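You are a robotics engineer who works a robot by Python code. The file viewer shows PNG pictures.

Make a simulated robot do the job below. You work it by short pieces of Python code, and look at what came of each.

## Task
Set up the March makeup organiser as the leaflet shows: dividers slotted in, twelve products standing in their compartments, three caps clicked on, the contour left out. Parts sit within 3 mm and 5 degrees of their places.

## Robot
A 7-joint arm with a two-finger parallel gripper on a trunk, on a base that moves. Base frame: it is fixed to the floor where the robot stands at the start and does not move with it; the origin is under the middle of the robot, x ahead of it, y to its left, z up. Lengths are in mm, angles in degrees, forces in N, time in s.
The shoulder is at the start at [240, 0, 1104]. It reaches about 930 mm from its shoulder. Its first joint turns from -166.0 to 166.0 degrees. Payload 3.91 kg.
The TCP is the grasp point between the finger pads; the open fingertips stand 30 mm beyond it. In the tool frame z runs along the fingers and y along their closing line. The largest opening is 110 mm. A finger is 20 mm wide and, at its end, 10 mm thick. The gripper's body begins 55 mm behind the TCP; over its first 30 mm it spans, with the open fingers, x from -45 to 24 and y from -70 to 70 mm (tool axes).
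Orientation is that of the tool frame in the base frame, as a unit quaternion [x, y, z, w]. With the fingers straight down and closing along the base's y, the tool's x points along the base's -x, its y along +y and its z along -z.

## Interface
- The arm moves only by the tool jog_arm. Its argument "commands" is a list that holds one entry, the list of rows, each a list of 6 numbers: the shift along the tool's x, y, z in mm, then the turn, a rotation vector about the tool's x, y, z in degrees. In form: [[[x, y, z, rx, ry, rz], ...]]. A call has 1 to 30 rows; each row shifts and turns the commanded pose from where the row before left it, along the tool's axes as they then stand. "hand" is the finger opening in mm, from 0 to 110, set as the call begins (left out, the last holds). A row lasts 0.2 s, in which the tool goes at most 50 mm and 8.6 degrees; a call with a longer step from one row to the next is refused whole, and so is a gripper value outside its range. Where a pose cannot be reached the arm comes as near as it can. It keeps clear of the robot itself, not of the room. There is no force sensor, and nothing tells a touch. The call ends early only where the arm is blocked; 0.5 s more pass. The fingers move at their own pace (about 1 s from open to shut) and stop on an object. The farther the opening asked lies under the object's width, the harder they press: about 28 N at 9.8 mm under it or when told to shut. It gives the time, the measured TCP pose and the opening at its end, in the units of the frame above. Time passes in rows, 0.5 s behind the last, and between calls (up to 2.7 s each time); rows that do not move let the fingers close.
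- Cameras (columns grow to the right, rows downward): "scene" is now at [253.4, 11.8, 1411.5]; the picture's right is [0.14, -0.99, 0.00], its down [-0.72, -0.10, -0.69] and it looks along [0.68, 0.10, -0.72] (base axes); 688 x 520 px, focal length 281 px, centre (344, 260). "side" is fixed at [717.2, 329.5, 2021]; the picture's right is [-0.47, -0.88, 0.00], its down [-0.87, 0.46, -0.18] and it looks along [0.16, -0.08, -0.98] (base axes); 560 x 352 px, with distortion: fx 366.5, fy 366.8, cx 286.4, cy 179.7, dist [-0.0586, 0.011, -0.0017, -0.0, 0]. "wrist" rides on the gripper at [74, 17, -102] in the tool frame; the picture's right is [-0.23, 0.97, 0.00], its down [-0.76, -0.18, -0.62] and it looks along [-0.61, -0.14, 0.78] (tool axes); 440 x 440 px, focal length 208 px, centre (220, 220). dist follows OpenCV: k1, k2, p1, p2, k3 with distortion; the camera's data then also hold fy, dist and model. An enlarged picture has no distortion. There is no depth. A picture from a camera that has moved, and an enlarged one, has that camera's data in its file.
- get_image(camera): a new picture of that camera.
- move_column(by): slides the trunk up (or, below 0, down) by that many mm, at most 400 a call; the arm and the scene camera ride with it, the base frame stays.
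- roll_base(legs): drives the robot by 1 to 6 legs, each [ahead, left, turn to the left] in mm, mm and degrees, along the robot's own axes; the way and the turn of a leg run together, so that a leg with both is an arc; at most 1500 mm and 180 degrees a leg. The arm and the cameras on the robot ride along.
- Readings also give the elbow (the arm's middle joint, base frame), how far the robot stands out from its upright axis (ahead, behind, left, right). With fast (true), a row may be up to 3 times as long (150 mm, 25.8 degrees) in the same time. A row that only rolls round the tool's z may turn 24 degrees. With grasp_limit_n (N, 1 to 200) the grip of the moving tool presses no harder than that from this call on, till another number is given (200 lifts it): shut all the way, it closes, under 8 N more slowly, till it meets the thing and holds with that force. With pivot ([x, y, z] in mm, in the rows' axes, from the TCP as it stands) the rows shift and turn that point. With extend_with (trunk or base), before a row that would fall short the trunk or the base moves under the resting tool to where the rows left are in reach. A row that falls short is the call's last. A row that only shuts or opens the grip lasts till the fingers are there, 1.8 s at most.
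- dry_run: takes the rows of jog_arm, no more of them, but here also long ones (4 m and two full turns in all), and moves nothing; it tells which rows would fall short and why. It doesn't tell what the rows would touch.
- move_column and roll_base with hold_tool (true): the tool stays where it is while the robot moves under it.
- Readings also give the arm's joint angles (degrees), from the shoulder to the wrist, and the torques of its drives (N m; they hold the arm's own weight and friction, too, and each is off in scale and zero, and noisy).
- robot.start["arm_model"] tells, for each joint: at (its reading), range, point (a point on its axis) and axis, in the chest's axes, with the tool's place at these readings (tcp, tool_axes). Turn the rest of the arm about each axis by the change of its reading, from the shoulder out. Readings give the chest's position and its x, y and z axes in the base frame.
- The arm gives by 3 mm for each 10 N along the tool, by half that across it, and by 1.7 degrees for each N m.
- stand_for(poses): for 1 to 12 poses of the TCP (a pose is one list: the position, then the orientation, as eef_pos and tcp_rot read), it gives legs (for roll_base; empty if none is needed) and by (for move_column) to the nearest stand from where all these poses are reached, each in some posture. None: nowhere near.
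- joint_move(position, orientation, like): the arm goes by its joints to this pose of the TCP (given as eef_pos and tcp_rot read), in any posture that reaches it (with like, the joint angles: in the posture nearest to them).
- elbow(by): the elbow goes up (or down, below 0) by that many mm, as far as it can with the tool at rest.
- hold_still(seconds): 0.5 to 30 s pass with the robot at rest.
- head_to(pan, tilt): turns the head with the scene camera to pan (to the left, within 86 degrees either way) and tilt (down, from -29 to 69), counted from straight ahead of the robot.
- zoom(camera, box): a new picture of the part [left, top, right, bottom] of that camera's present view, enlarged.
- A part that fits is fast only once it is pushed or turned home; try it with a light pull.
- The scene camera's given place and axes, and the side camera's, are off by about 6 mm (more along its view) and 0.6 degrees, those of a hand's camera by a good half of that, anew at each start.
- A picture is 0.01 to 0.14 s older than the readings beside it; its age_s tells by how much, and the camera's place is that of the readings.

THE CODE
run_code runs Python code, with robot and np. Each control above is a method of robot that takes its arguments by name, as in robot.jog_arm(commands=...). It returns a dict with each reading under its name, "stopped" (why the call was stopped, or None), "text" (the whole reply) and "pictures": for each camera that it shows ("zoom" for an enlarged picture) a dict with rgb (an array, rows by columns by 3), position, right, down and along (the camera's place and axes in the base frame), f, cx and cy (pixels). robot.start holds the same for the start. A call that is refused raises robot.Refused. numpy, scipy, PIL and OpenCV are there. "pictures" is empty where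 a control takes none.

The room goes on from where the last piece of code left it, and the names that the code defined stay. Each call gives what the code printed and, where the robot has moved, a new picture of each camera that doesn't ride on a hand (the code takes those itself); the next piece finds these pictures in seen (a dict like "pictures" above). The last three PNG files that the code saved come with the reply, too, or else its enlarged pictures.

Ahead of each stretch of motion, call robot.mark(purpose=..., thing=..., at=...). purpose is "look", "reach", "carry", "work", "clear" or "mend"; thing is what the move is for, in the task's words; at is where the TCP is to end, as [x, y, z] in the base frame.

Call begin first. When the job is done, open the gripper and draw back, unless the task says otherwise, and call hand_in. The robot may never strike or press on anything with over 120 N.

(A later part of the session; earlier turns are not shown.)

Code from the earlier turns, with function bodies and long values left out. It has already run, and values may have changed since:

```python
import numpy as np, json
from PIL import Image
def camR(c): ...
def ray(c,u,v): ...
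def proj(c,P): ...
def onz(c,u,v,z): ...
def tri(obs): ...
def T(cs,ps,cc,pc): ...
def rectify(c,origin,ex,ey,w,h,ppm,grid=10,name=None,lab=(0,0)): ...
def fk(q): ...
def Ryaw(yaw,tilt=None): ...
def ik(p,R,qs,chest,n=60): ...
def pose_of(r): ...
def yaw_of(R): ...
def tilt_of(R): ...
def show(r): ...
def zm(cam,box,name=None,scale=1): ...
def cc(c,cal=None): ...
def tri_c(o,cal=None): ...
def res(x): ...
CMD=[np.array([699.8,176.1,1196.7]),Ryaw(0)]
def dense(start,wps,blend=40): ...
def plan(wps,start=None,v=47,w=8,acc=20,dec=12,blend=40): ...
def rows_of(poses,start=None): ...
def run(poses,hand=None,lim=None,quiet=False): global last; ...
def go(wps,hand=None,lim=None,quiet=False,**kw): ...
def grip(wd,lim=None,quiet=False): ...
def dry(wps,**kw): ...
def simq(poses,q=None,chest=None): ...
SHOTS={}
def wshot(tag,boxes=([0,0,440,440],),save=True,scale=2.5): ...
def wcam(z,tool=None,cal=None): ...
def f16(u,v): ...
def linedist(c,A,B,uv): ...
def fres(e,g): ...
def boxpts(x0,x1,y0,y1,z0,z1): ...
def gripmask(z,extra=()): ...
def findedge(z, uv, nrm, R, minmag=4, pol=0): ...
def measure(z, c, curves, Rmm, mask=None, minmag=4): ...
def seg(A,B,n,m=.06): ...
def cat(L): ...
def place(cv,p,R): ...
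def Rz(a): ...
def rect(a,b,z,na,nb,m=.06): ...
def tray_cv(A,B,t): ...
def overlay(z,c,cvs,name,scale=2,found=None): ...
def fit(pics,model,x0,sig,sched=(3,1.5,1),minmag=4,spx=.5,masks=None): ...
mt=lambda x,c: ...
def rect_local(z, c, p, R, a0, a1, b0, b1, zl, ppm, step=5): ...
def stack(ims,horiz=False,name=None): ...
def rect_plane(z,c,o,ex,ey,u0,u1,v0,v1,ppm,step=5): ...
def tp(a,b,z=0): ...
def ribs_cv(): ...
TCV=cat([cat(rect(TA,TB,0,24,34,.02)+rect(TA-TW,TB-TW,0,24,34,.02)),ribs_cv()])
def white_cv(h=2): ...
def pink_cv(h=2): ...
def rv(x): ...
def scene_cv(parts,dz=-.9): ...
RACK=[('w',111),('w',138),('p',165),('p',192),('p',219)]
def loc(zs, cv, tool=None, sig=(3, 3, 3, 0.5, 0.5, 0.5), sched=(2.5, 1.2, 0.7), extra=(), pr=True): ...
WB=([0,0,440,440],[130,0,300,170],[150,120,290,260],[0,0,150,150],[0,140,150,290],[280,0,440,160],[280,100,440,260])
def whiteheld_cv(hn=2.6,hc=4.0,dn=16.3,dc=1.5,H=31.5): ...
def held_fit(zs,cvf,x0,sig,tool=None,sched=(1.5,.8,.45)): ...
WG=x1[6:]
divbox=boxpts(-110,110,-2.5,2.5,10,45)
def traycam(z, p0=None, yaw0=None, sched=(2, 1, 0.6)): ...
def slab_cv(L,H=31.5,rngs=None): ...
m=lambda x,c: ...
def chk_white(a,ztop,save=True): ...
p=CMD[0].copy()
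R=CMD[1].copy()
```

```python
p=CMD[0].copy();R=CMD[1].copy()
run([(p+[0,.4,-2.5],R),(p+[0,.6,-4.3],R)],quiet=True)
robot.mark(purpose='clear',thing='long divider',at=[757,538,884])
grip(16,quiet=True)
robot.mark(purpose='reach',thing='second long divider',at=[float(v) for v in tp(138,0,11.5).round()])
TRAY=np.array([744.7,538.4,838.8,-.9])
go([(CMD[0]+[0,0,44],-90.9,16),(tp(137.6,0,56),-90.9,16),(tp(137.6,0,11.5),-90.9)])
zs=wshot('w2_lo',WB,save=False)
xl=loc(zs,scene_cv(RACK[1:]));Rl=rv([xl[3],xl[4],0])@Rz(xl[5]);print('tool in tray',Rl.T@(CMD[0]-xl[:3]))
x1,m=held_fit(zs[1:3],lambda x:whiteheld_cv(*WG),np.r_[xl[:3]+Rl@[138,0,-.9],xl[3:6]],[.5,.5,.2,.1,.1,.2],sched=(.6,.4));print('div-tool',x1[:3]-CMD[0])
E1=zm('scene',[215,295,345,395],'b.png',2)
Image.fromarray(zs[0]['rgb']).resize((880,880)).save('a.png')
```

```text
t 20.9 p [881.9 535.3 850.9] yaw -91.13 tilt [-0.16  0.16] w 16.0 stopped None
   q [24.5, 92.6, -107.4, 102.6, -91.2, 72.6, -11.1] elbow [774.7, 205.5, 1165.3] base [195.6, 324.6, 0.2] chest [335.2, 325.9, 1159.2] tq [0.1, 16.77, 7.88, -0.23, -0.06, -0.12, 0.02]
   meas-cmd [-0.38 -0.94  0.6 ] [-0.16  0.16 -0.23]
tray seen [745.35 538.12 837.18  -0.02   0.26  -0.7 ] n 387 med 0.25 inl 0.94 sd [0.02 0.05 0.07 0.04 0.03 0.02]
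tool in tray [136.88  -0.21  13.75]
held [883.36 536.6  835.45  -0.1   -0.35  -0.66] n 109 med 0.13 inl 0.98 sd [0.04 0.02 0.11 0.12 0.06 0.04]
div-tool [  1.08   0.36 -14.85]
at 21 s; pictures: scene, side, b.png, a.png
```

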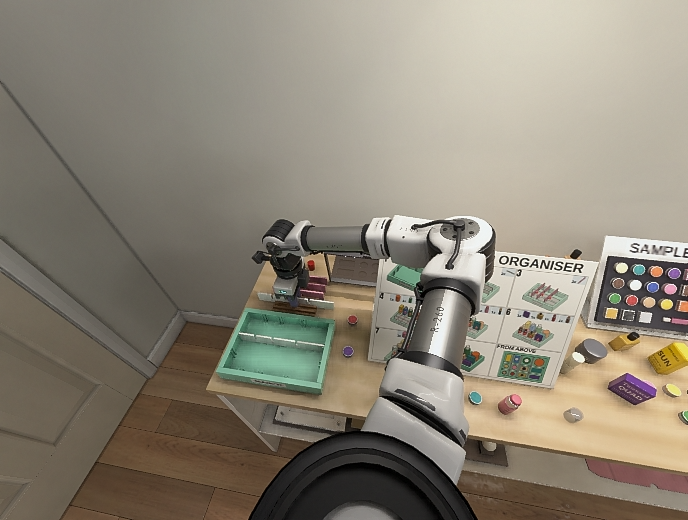

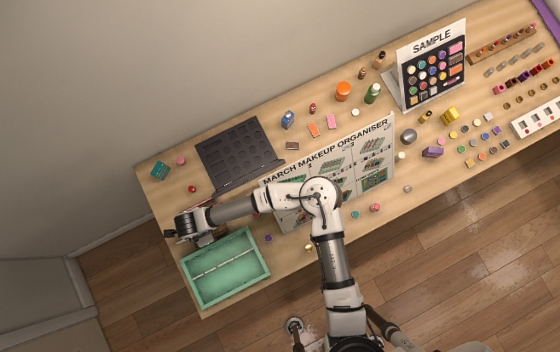

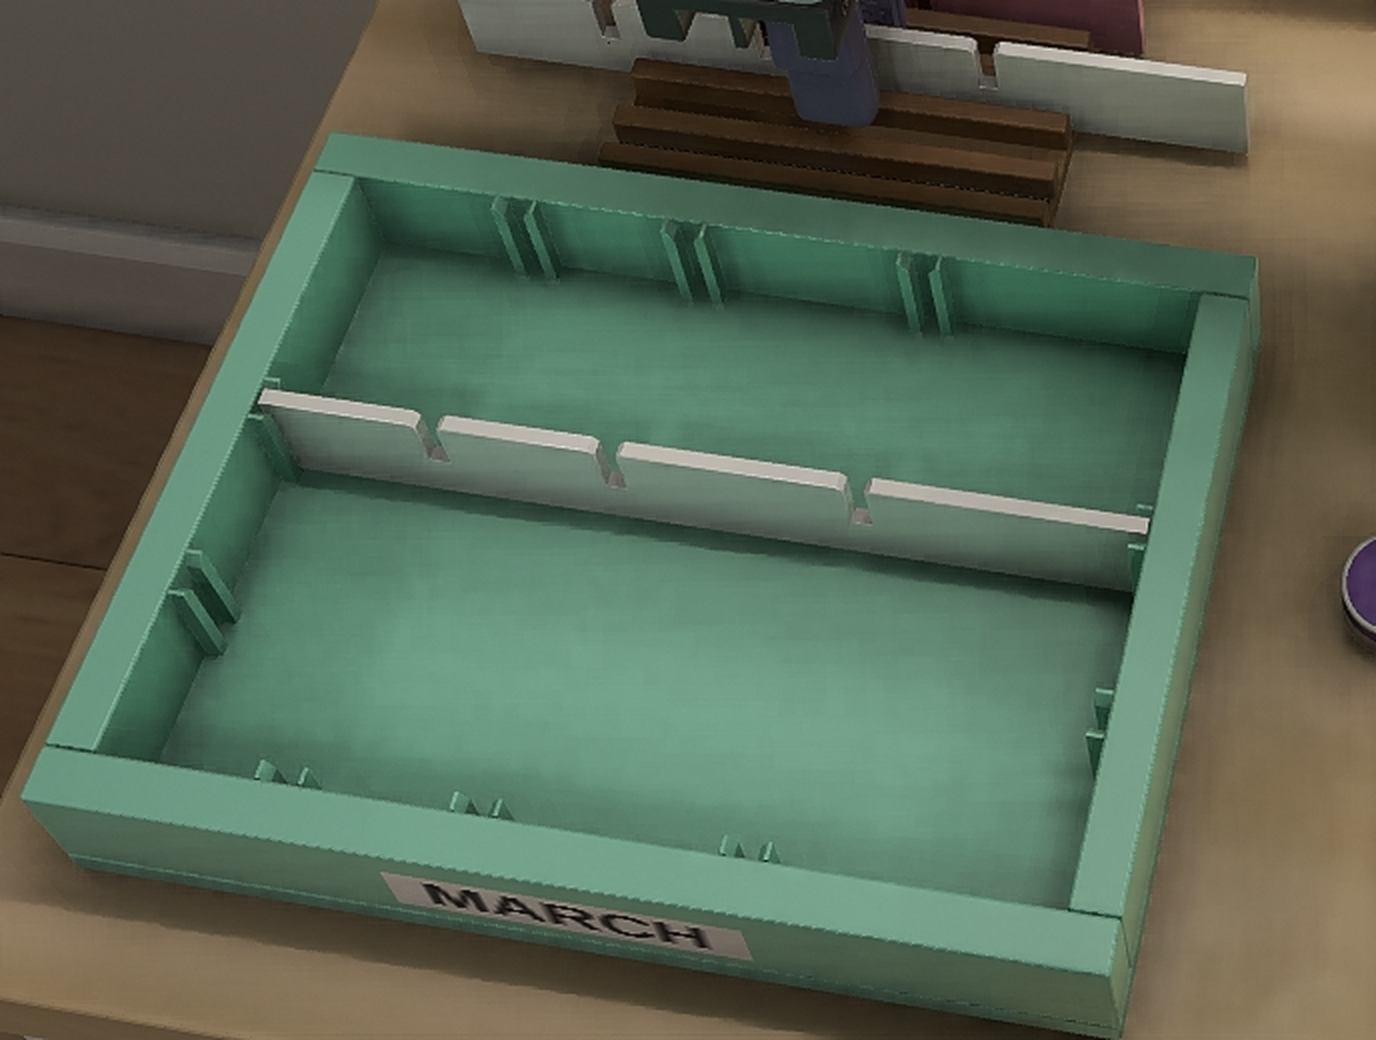

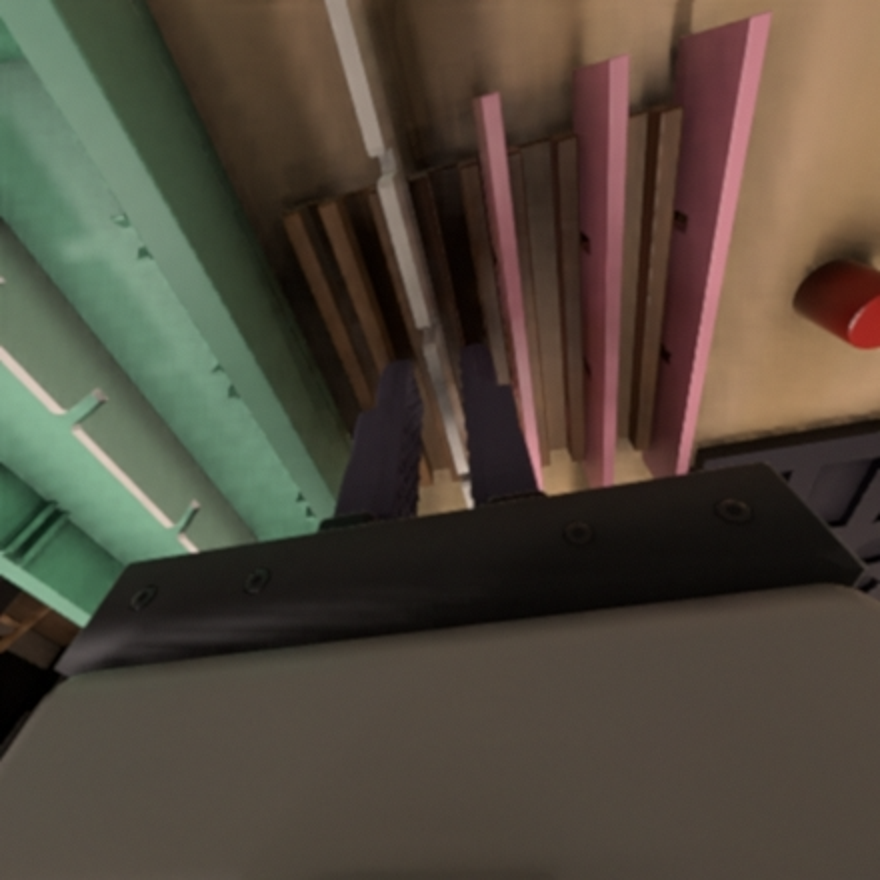

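```python
p=CMD[0]+[1.0,0.2,-2.3]
run([(p,Ryaw(-90.7))],quiet=True)
grip(0,quiet=True)
TRAY=np.array([745.4,538.2,837.2,-.7])
robot.mark(purpose='carry',thing='second long divider',at=[float(v) for v in tp(-32,0,13).round()])
go([(p+[0,0,60],-90.65,18),(tp(-31.6,0,71),-90.55,18),(tp(-31.6,0,50),-90.55)])
zs=wshot('w2_hov',WB,save=False)
x2,m=held_fit(zs[1:3],lambda x:whiteheld_cv(*WG),np.r_[CMD[0]+[0,.3,-12.5],0,0,-.5],[1,2,2,1,.5,.5],sched=(1.2,.9,.6,.4))
xt=loc(zs,TCV,extra=[divbox]);Rt=rv([xt[3],xt[4],0])@Rz(xt[5]);Rd=rv([x2[3],x2[4],0])@Rz(x2[5])
for b in(107.3,0,-107.3): print(b,'bottom in tray',Rt.T@(x2[:3]+Rd@[0,b,-31.5]-xt[:3]))
x=chk_white(-32,38)
overlay(zs[1],wcam(zs[1],CMD),[m(x2,None)],'a.png',2)
```

```text
t 24.3 p [714.6 537.  887.9] yaw -90.65 tilt [-0.08  0.08] w 3.4 stopped None
   q [26.7, 97.5, -105.3, 132.0, -94.5, 73.7, 15.5] elbow [768.9, 199.7, 1196.2] base [195.6, 324.6, 0.2] chest [333.9, 326.1, 1157.6] tq [0.09, 13.04, 6.53, -0.34, -0.02, -0.15, -0.02]
   meas-cmd [ 0.8  -1.59  0.7 ] [-0.08  0.08 -0.1 ]
held [713.78 538.91 875.08  -0.2   -0.07  -0.41] n 103 med 0.15 inl 0.93 sd [0.04 0.02 0.15 0.21 0.06 0.05]
tray seen [744.72 538.68 838.59  -0.05  -0.45  -0.84] n 242 med 0.15 inl 0.96 sd [0.06 0.03 0.04 0.04 0.08 0.02]
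107.3 bottom in tray [-31.67 106.96   4.95]
0 bottom in tray [-30.87  -0.34   5.23]
-107.3 bottom in tray [ -30.06 -107.64    5.52]
scene tray [741.75 535.13 839.55  -0.87] 196 0.23 0.96
side tray [741.94 535.54 839.19  -0.89] 196 0.13 0.99
divider in tray [-31.25  -0.36  35.94   0.05  -0.16   0.34] 145 0.13 0.99
at 24 s; pictures: scene, side, b.png, a.png
```

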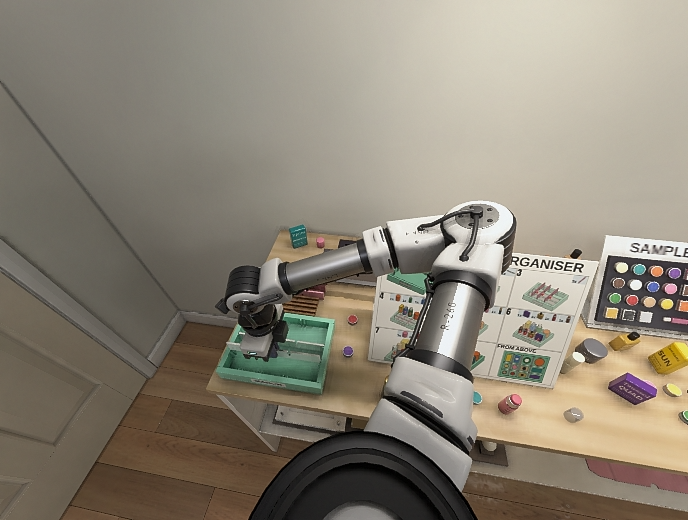

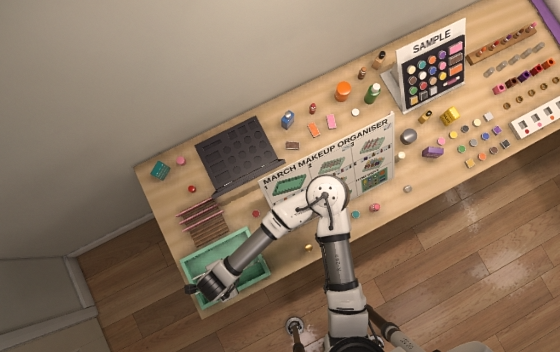

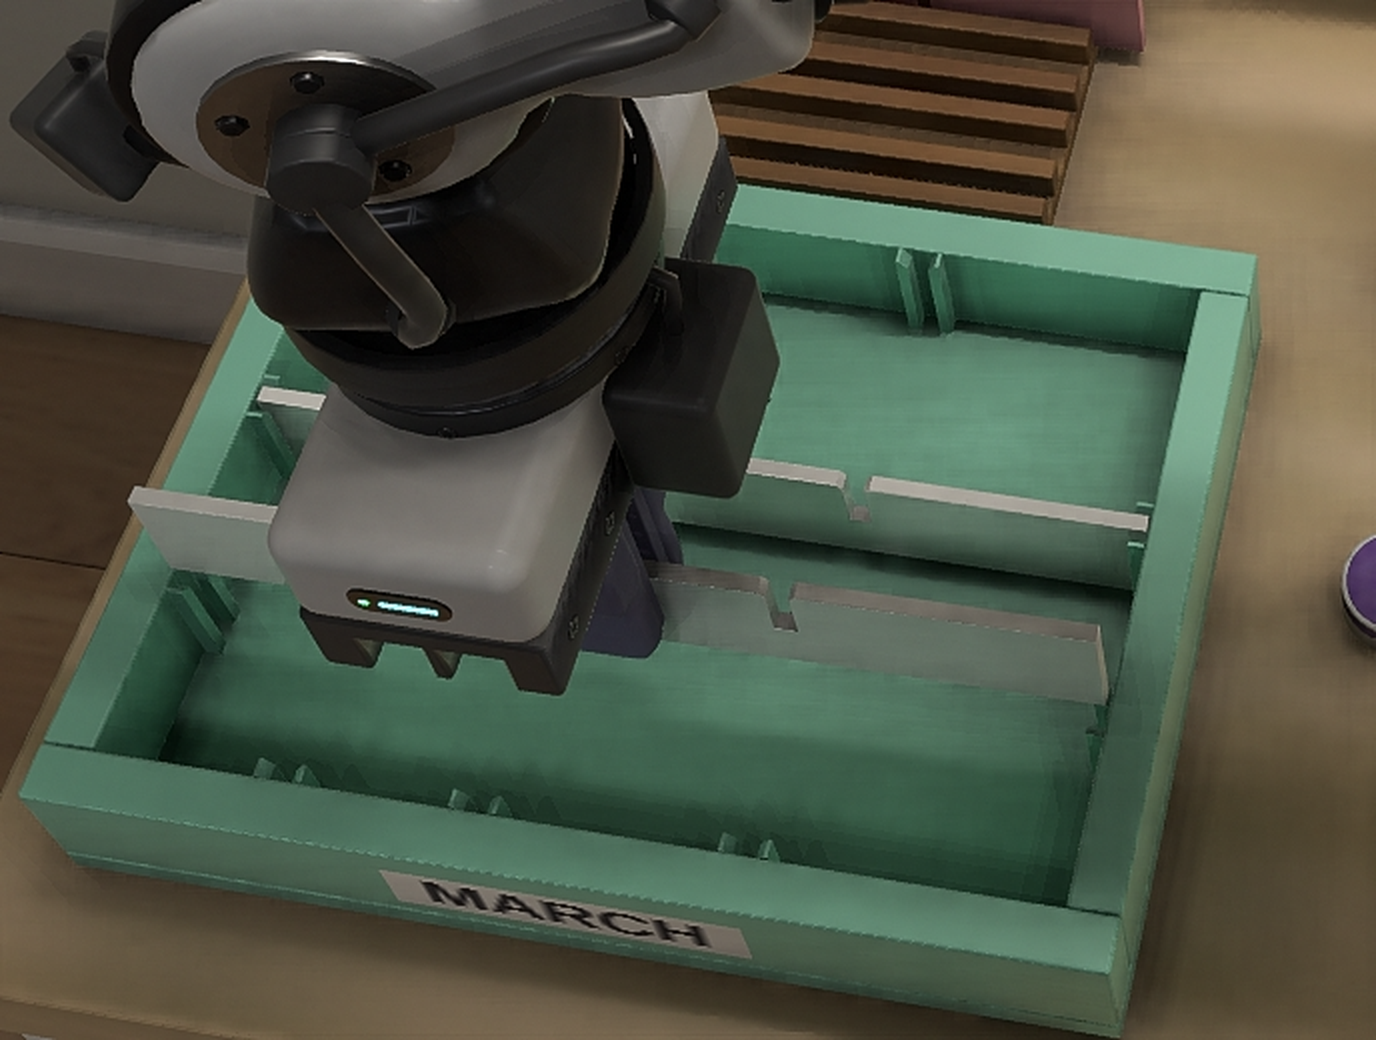

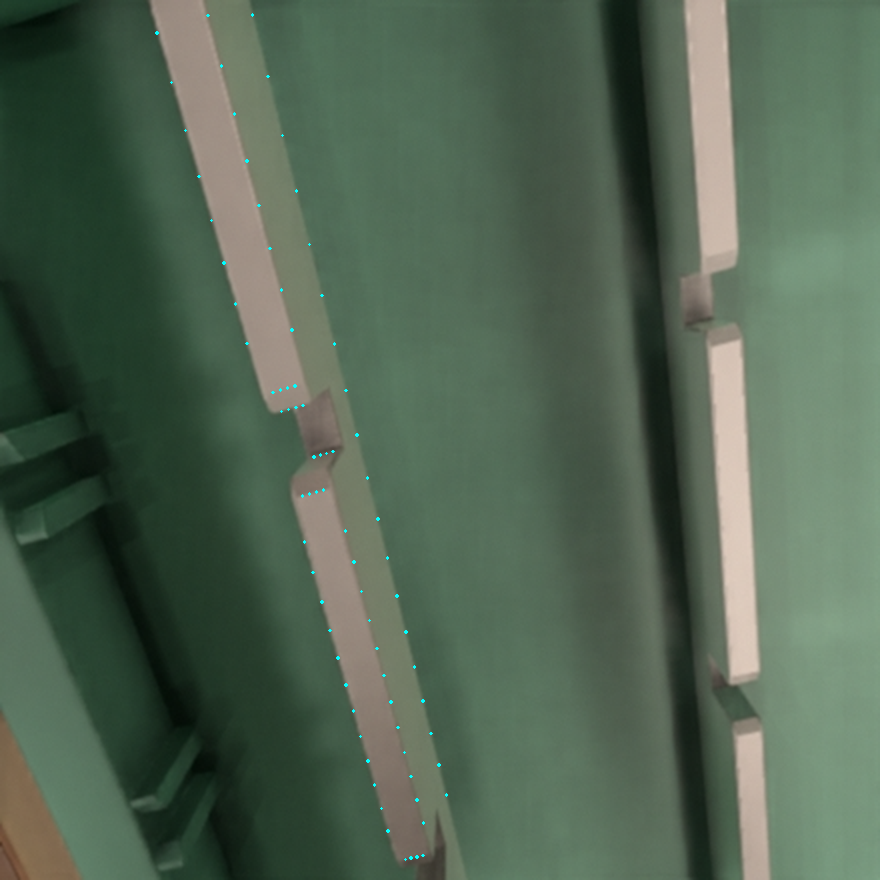

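```python
p=CMD[0]+Rz(-.9)@[-.9,.35,0]
go([(p+[0,0,-2],-90.92,2),(p+[0,0,-9.5],-90.92)],v=6,acc=5,dec=3)
x=chk_white(-32,27,save=False)
if x[2]<28.8 and abs(x[3])<.6:
    robot.mark(purpose='work',thing='second long divider',at=[float(v) for v in (CMD[0]+[0,0,-27]).round()])
    go([(CMD[0]+[0,0,-(x[2]+1.8)],-90.92)],v=8,acc=5,dec=3)
    x=chk_white(-32,.5)
```

```text
t 25.4 p [713.2 538.9 877.6] yaw -91.13 tilt [-0.16  0.16] w 3.4 stopped None
   q [26.2, 96.8, -106.5, 131.7, -95.8, 73.3, 16.5] elbow [770.0, 199.6, 1191.6] base [195.6, 324.6, 0.2] chest [334.1, 326.1, 1157.5] tq [-0.57, 12.42, 6.98, 0.36, -0.02, -0.25, 0.02]
   meas-cmd [ 0.29 -0.05 -0.1 ] [-0.16  0.16 -0.21]
scene tray [741.78 535.29 839.44  -0.87] 200 0.24 0.98
side tray [741.92 535.53 839.32  -0.89] 197 0.12 0.99
divider in tray [-32.15   0.39  27.63   0.     0.06  -0.17] 139 0.20 0.99
t 26.7 p [712.8 539.3 851.5] yaw -90.97 tilt [-0.16  0.16] w 3.4 stopped None
   q [25.2, 94.6, -110.3, 130.4, -99.8, 71.7, 17.0] elbow [773.6, 200.1, 1174.7] base [195.6, 324.6, 0.2] chest [333.8, 326.0, 1157.7] tq [-0.95, 10.99, 5.4, 0.11, -0.24, -0.61, 0.05]
   meas-cmd [-0.11  0.35  3.23] [-0.16  0.16 -0.05]
scene tray [741.76 535.25 839.43  -0.88] 200 0.25 0.95
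side tray [741.93 535.51 839.33  -0.89] 202 0.12 1.00
divider in tray [-32.29   0.58   0.03  -0.07   0.    -0.13] 153 0.13 1.00
at 27 s; pictures: scene, side, b.png
```

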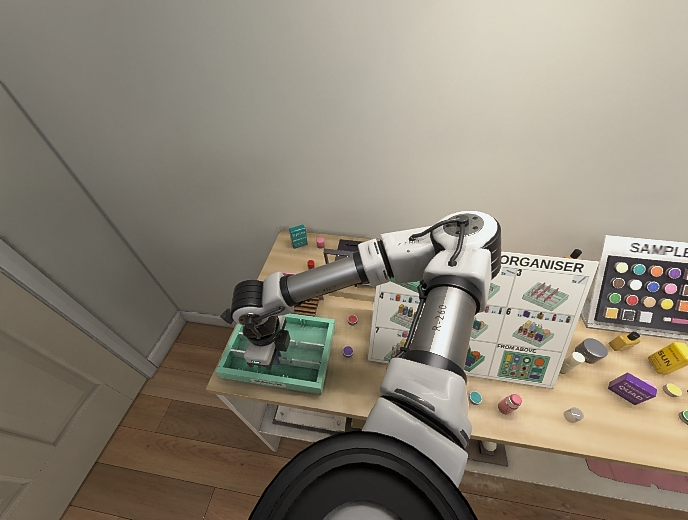

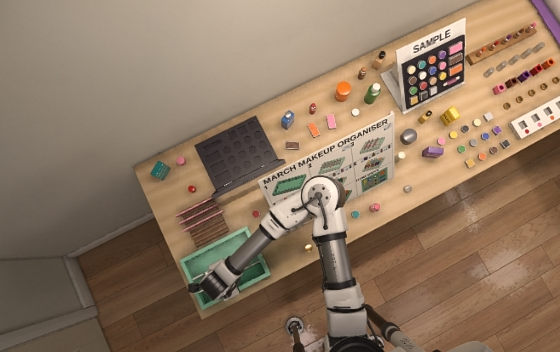

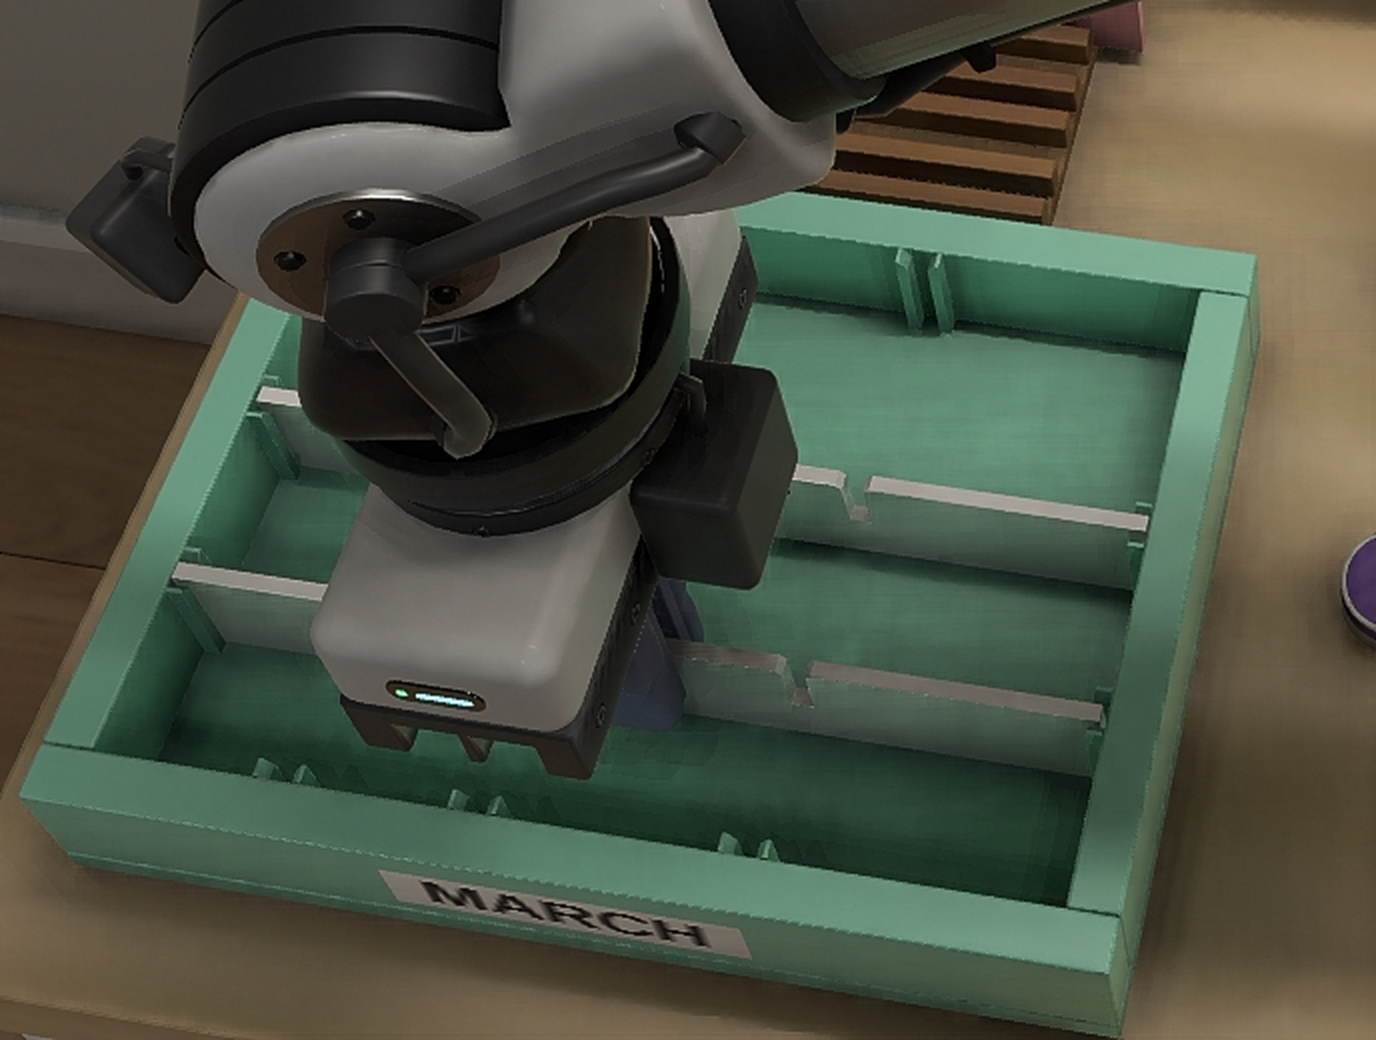

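```python
robot.mark(purpose='clear',thing='second long divider',at=[713,539,895])
p=CMD[0].copy();R=CMD[1].copy()
run([(p+[0,0,1.5],R)],quiet=True)
grip(16,quiet=True)
TRAY=np.array([745.0,538.3,837.8,-.75])
go([(CMD[0]+[0,0,46],-90.8,16),(tp(60,6,58),-90.8)],quiet=True)
robot.mark(purpose='reach',thing='cross divider',at=[float(v) for v in tp(165,10,11.5).round()])
r=robot.elbow(by=70);last=r;show(r);print(pose_of(r)[0]-CMD[0])
go([(tp(165,10,58),-90.8,16),(tp(165,10,11.5),-90.8)])
zs=wshot('p1_lo',WB,save=False)
xl=loc(zs,scene_cv(RACK[2:]));Rl=rv([xl[3],xl[4],0])@Rz(xl[5]);print('tool in tray',Rl.T@(CMD[0]-xl[:3]))
overlay(zs[0],wcam(zs[0],CMD),[place(scene_cv(RACK[2:]),xl[:3],Rl)],'a.png',2.5)
```

```text
t 30.3 p [805.2 543.3 892.9] yaw -90.97 tilt [-0.16  0.16] w 16.0 stopped None
   q [22.8, 108.3, -112.1, 117.4, -82.5, 62.6, 0.2] elbow [767.8, 220.4, 1258.9] base [195.6, 324.6, 0.2] chest [334.9, 326.1, 1159.2] tq [0.22, 14.85, 7.03, -2.15, 0.01, 0.03, -0.03]
[ 0.13 -0.21 -2.9 ]
t 32.0 p [911.4 544.3 849. ] yaw -90.97 tilt [-0.16  0.33] w 16.0 stopped None
   q [18.3, 100.0, -115.5, 95.5, -81.4, 64.1, -16.0] elbow [781.0, 244.1, 1205.6] base [195.6, 324.6, 0.2] chest [334.9, 326.1, 1159.1] tq [0.17, 17.98, 7.18, -2.32, -0.05, -0.12, 0.05]
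   meas-cmd [ 1.28 -1.84 -0.3 ] [-0.16  0.33 -0.17]
tray seen [743.62 536.97 837.51   0.02   0.17  -0.63] n 265 med 0.22 inl 0.94 sd [0.02 0.05 0.08 0.06 0.04 0.02]
tool in tray [166.35  11.    12.3 ]
at 32 s; pictures: scene, side, a.png
```

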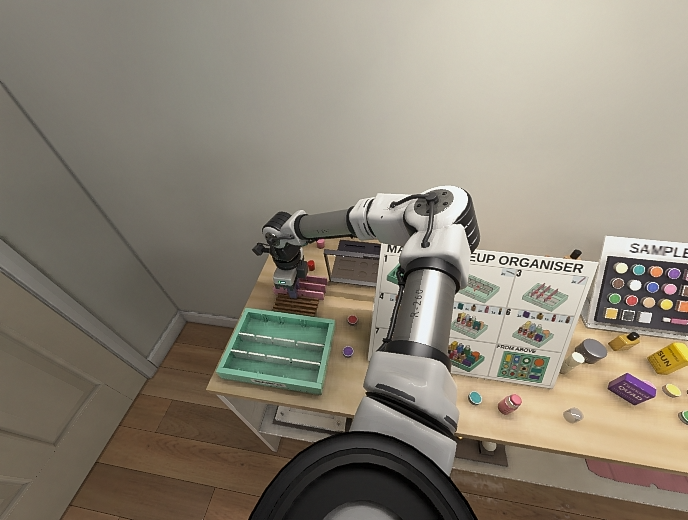

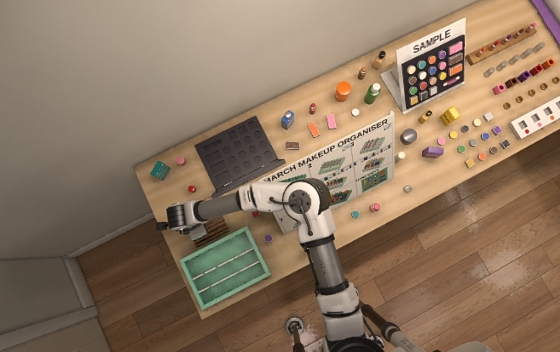

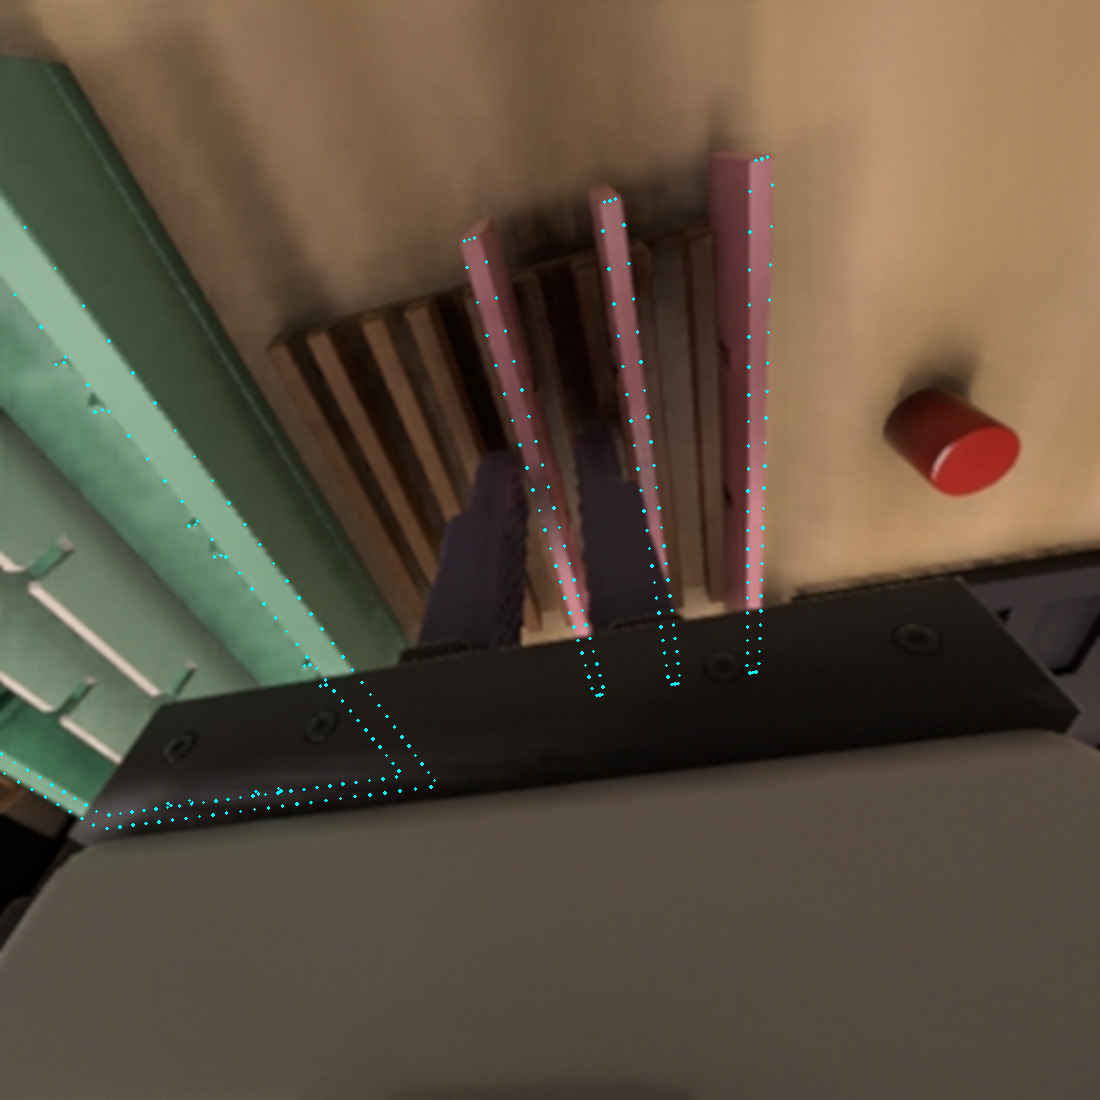

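```python
def pinkheld_cv(H=31.4):
    L=[seg([s*2,73.3,0],[s*2,22,0],14,.05) for s in(1,-1)]+[seg([2,73.3,-H],[2,37,-H],10,.08),seg([-2,73.3,0],[2,73.3,0],5,.2),seg([-2,73.3,-H],[2,73.3,-H],5,.2),seg([-2,73.3,0],[-2,73.3,-H],5,.2)]
    return cat(L)
def grid_cv(whites=(12,-32),pinks=()):
    L=[TCV]+[place(cat([seg([s*2,b0,0],[s*2,b1,0],n,.1) for b0,b1,n in((104,70,5),(62,26,5),(18,-34,7),(-42,-104,9)) for s in(1,-1)]),np.array([a,0,.1]),np.eye(3)) for a in whites]
    L+=[cat([seg([a0,b+s*2,.1],[a1,b+s*2,.1],n,.1) for a0,a1,n in((70,14,8),(10,-30,5),(-34,-70,5)) for s in(1,-1)]) for b in pinks]
    return cat(L)
def pink_pick_carry(xl,a,b,prev):
    global TRAY
    Rl=rv([xl[3],xl[4],0])@Rz(xl[5]);p=xl[:3]+Rl@[a,10,11.5]
    run([(p,Ryaw(-90+xl[5]-.15))],quiet=True);grip(0,quiet=True);print('width',last['gripper_width'])
    TRAY=np.array([744.8,538.4,838.0,-.8])
    robot.mark(purpose='carry',thing='cross divider',at=[float(v) for v in tp(-10,b,12).round()])
    go([(p+[0,0,60],-90.8,14),(tp(a-55,12,74),-68,30),(tp(-10,b,72),-.9,14),(tp(-10,b,50),-.9)])
def pink_meas(b,prev,ztop=38,save=True):
    zs=wshot('p_hov%d_%d'%(b,len(SHOTS)),WB,save=False)
    x2,m=held_fit(zs[1:3],lambda x:pinkheld_cv(),np.r_[CMD[0]+Rz(-.9)@[10,0,-12.4],0,0,89.2],[1.5,1,1,.4,.5,.5],sched=(1.5,.9,.6,.4))
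    xt=loc(zs,grid_cv(pinks=prev),extra=[boxpts(-86,66,-2.5,2.5,10,45)]);Rt=rv([xt[3],xt[4],0])@Rz(xt[5]);Rd=rv([x2[3],x2[4],0])@Rz(x2[5])
    o=[Rt.T@(x2[:3]+Rd@[0,k,-31.4]-xt[:3]) for k in(73.3,0,-73.3)]
    print('bottom front,mid,rear in tray',*o)
    if save: overlay(zs[1],wcam(zs[1],CMD),[m(x2,None)],'a.png',2);overlay(zs[0],wcam(zs[0],CMD),[place(grid_cv(pinks=prev),xt[:3],Rt)],'c.png',2)
    return np.array(o),xt
pink_pick_carry(xl,165,66,())
o,xt=pink_meas(66,())
E1=zm('scene',[215,295,345,395],'b.png',2)
```

```text
width 3.3
t 37.0 p [736.4 603.6 887.7] yaw -1.03 tilt [-0.   -0.23] w 3.2 stopped None
   q [14.2, 102.9, -108.6, 121.1, -88.2, 67.6, -74.5] elbow [785.1, 270.8, 1227.8] base [195.6, 324.6, 0.2] chest [334.9, 326.1, 1159.2] tq [0.45, 14.61, 6.81, -0.89, 0.02, -0.13, 0.07]
   meas-cmd [ 0.68 -0.93 -0.3 ] [-0.   -0.23 -0.13]
held [746.73 603.17 869.35   0.84   0.58  89.02] n 68 med 0.11 inl 0.97 sd [0.1  0.18 1.09 0.12 0.12 0.08]
tray seen [745.22 539.44 838.77   0.1   -0.25  -0.8 ] n 461 med 0.39 inl 0.88 sd [0.02 0.03 0.05 0.03 0.06 0.01]
bottom front,mid,rear in tray [-73.    64.42   0.14] [ 0.29 64.2  -0.94] [73.58 63.97 -2.02]
at 37 s; pictures: scene, side, a.png, c.png, b.png
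```

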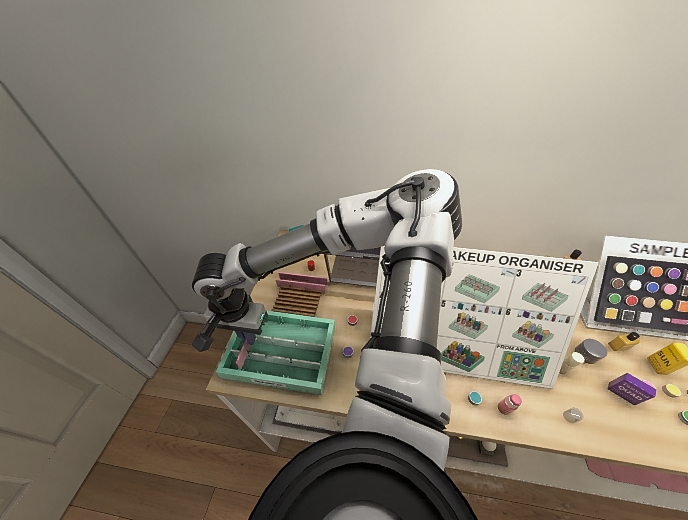

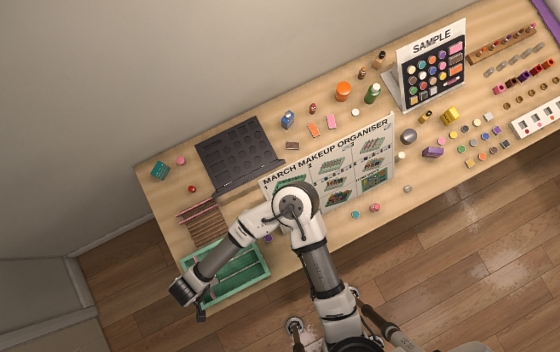

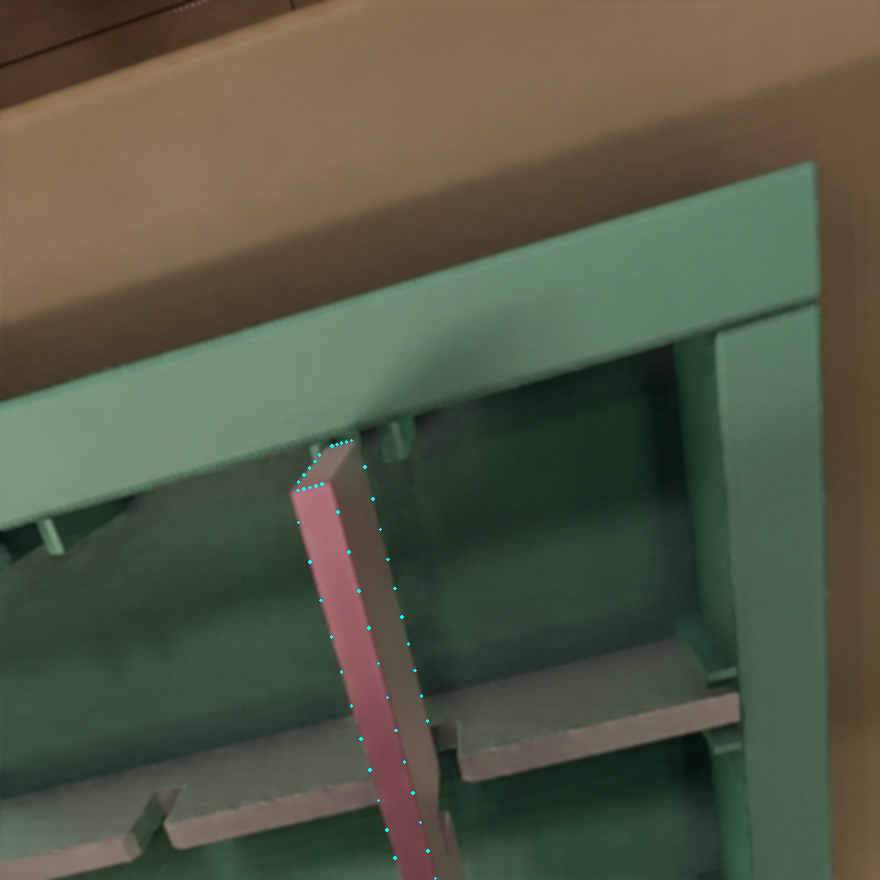

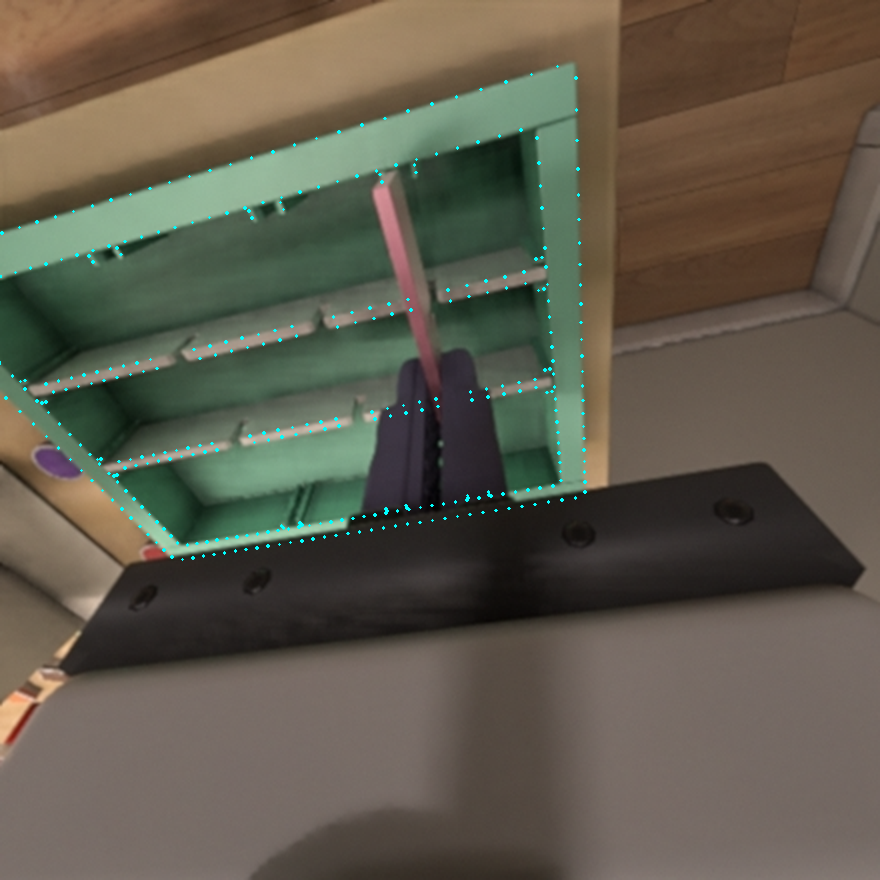

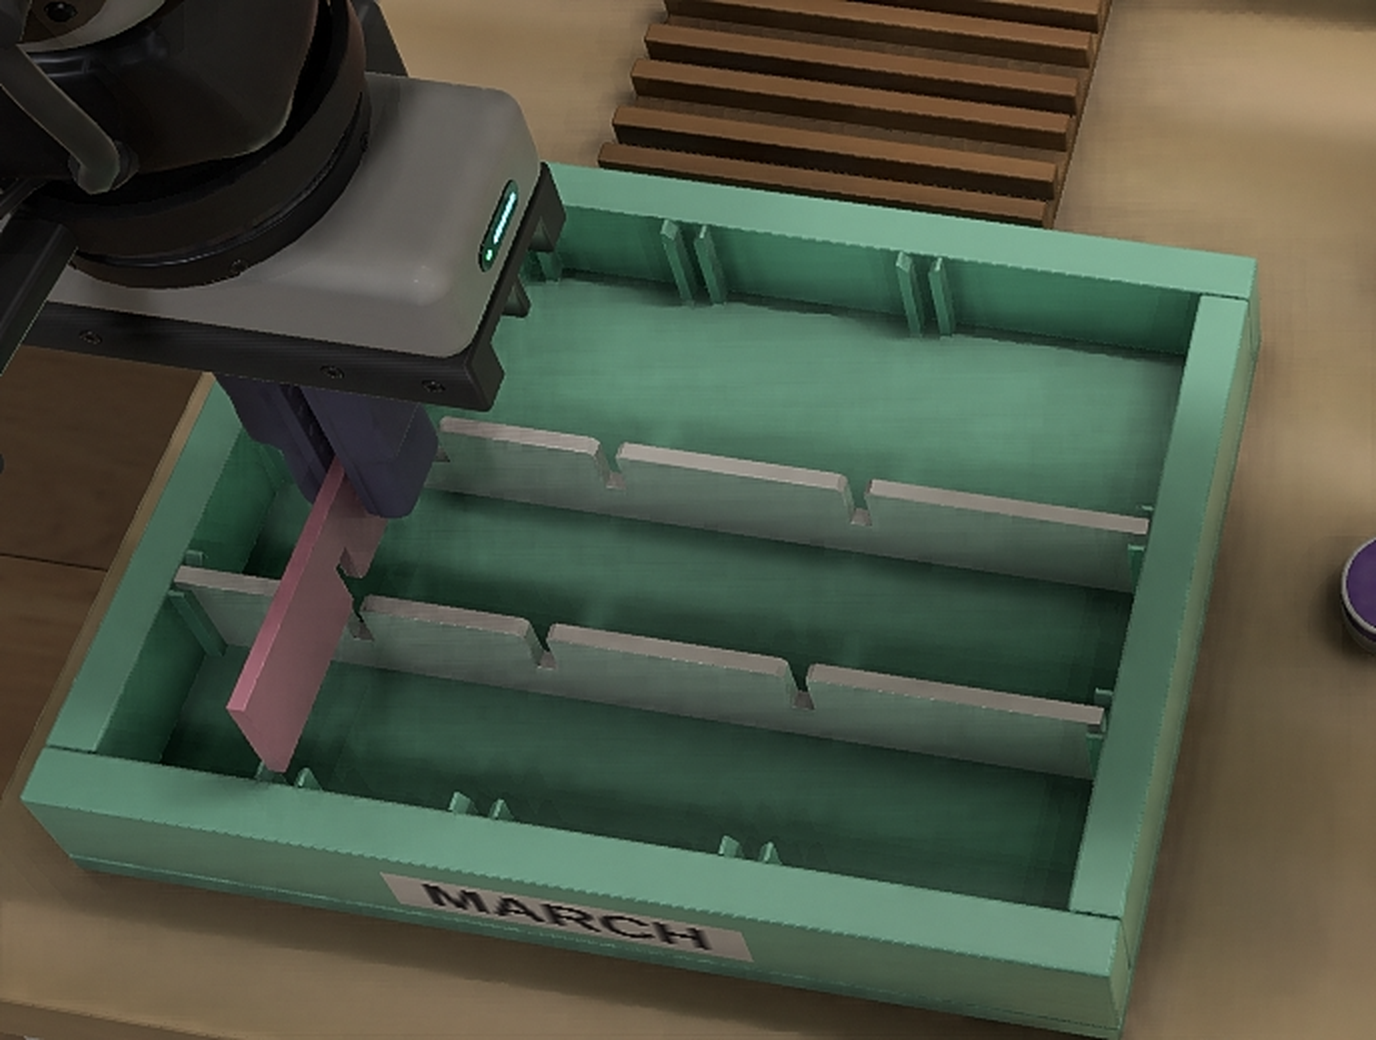

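```python
def pink_meas(b,prev,save=True,zs=None):
    zs=zs or wshot('p_hov%d_%d'%(b,len(SHOTS)),WB,save=False)
    x2,m=held_fit(zs[1:3],lambda x:pinkheld_cv(x[6]),np.r_[CMD[0]+Rz(-.9)@[10,0,-12.4],0,0,89.2,31.4],[1.5,1,.08,.2,.1,.3,.3],sched=(1.5,.9,.6,.4))
    xt=loc(zs,grid_cv(whites=(),pinks=()),extra=[boxpts(-86,66,-2.5,2.5,10,45)]);Rt=rv([xt[3],xt[4],0])@Rz(xt[5]);Rd=rv([x2[3],x2[4],0])@Rz(x2[5])
    o=[Rt.T@(x2[:3]+Rd@[0,k,-31.4]-xt[:3]) for k in(73.3,0,-73.3)]
    print('bottom front,mid,rear in tray',*o,'tool in tray',Rt.T@(CMD[0]-xt[:3]))
    if save: overlay(zs[1],wcam(zs[1],CMD),[m(x2,None)],'a.png',2)
    return np.array(o),xt
def chk_pink(b,ztop,save=True,sz=.1):
    E1=zm('scene',[215,295,345,395]);c1=traycam(E1)
    h=max(3,min(31.4,ztop-1))
    cv=cat([seg([-73.3,s*2,0],[-25,s*2,0],14) for s in(1,-1)]+[seg([-73.3,-2,0],[-73.3,2,0],4,.25)]+([seg([-73.3,s*2,0],[-73.3,s*2,-h],8,.15) for s in(1,-1)] if ztop>8 else [])+[seg([-66,-2,-31.4],[-38,-2,-31.4],10)])
    m=lambda x,c:place(cv,x[:3],rv([x[3],x[4],0])@Rz(x[5]))
    x,i=fit([(E1,c1)],m,[0,b,ztop,0,0,0],[1,1,sz,.1,.1,.3],(1.6,.9,.5),minmag=3);print('pink in tray (head cam)',x,i['n'],'%.2f %.2f'%(i['med'],i['inl']),'front end b',x[1]-73.3*np.radians(x[5]))
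    if save: overlay(E1,c1,[m(x,None)],'b.png',2)
    return x
o,xt=pink_meas(66,(),zs=SHOTS[[k for k in SHOTS if k.startswith('p_hov')][-1]])
x=chk_pink(o[1,1],o[1,2]+31.4)
```

```text
held [746.17 604.12 875.58   0.25   0.23  89.09  31.62] n 63 med 0.33 inl 0.98 sd [0.04 0.11 0.08 0.11 0.13 0.12 0.42]
tray seen [745.32 539.44 838.8    0.12  -0.08  -0.79] n 314 med 0.31 inl 0.91 sd [0.02 0.03 0.05 0.04 0.05 0.02]
bottom front,mid,rear in tray [-73.46  64.99   5.64] [-0.16 64.84  5.24] [73.14 64.68  4.85] tool in tray [-10.42  65.07  49.08]
scene tray [741.65 535.19 839.77  -0.87] 222 0.20 0.98
pink in tray (head cam) [-0.07 65.03 36.64 -0.02 -0.01  0.01] 49 0.07 0.98 front end b 65.01268829784118
at 37 s; pictures: a.png, b.png
```

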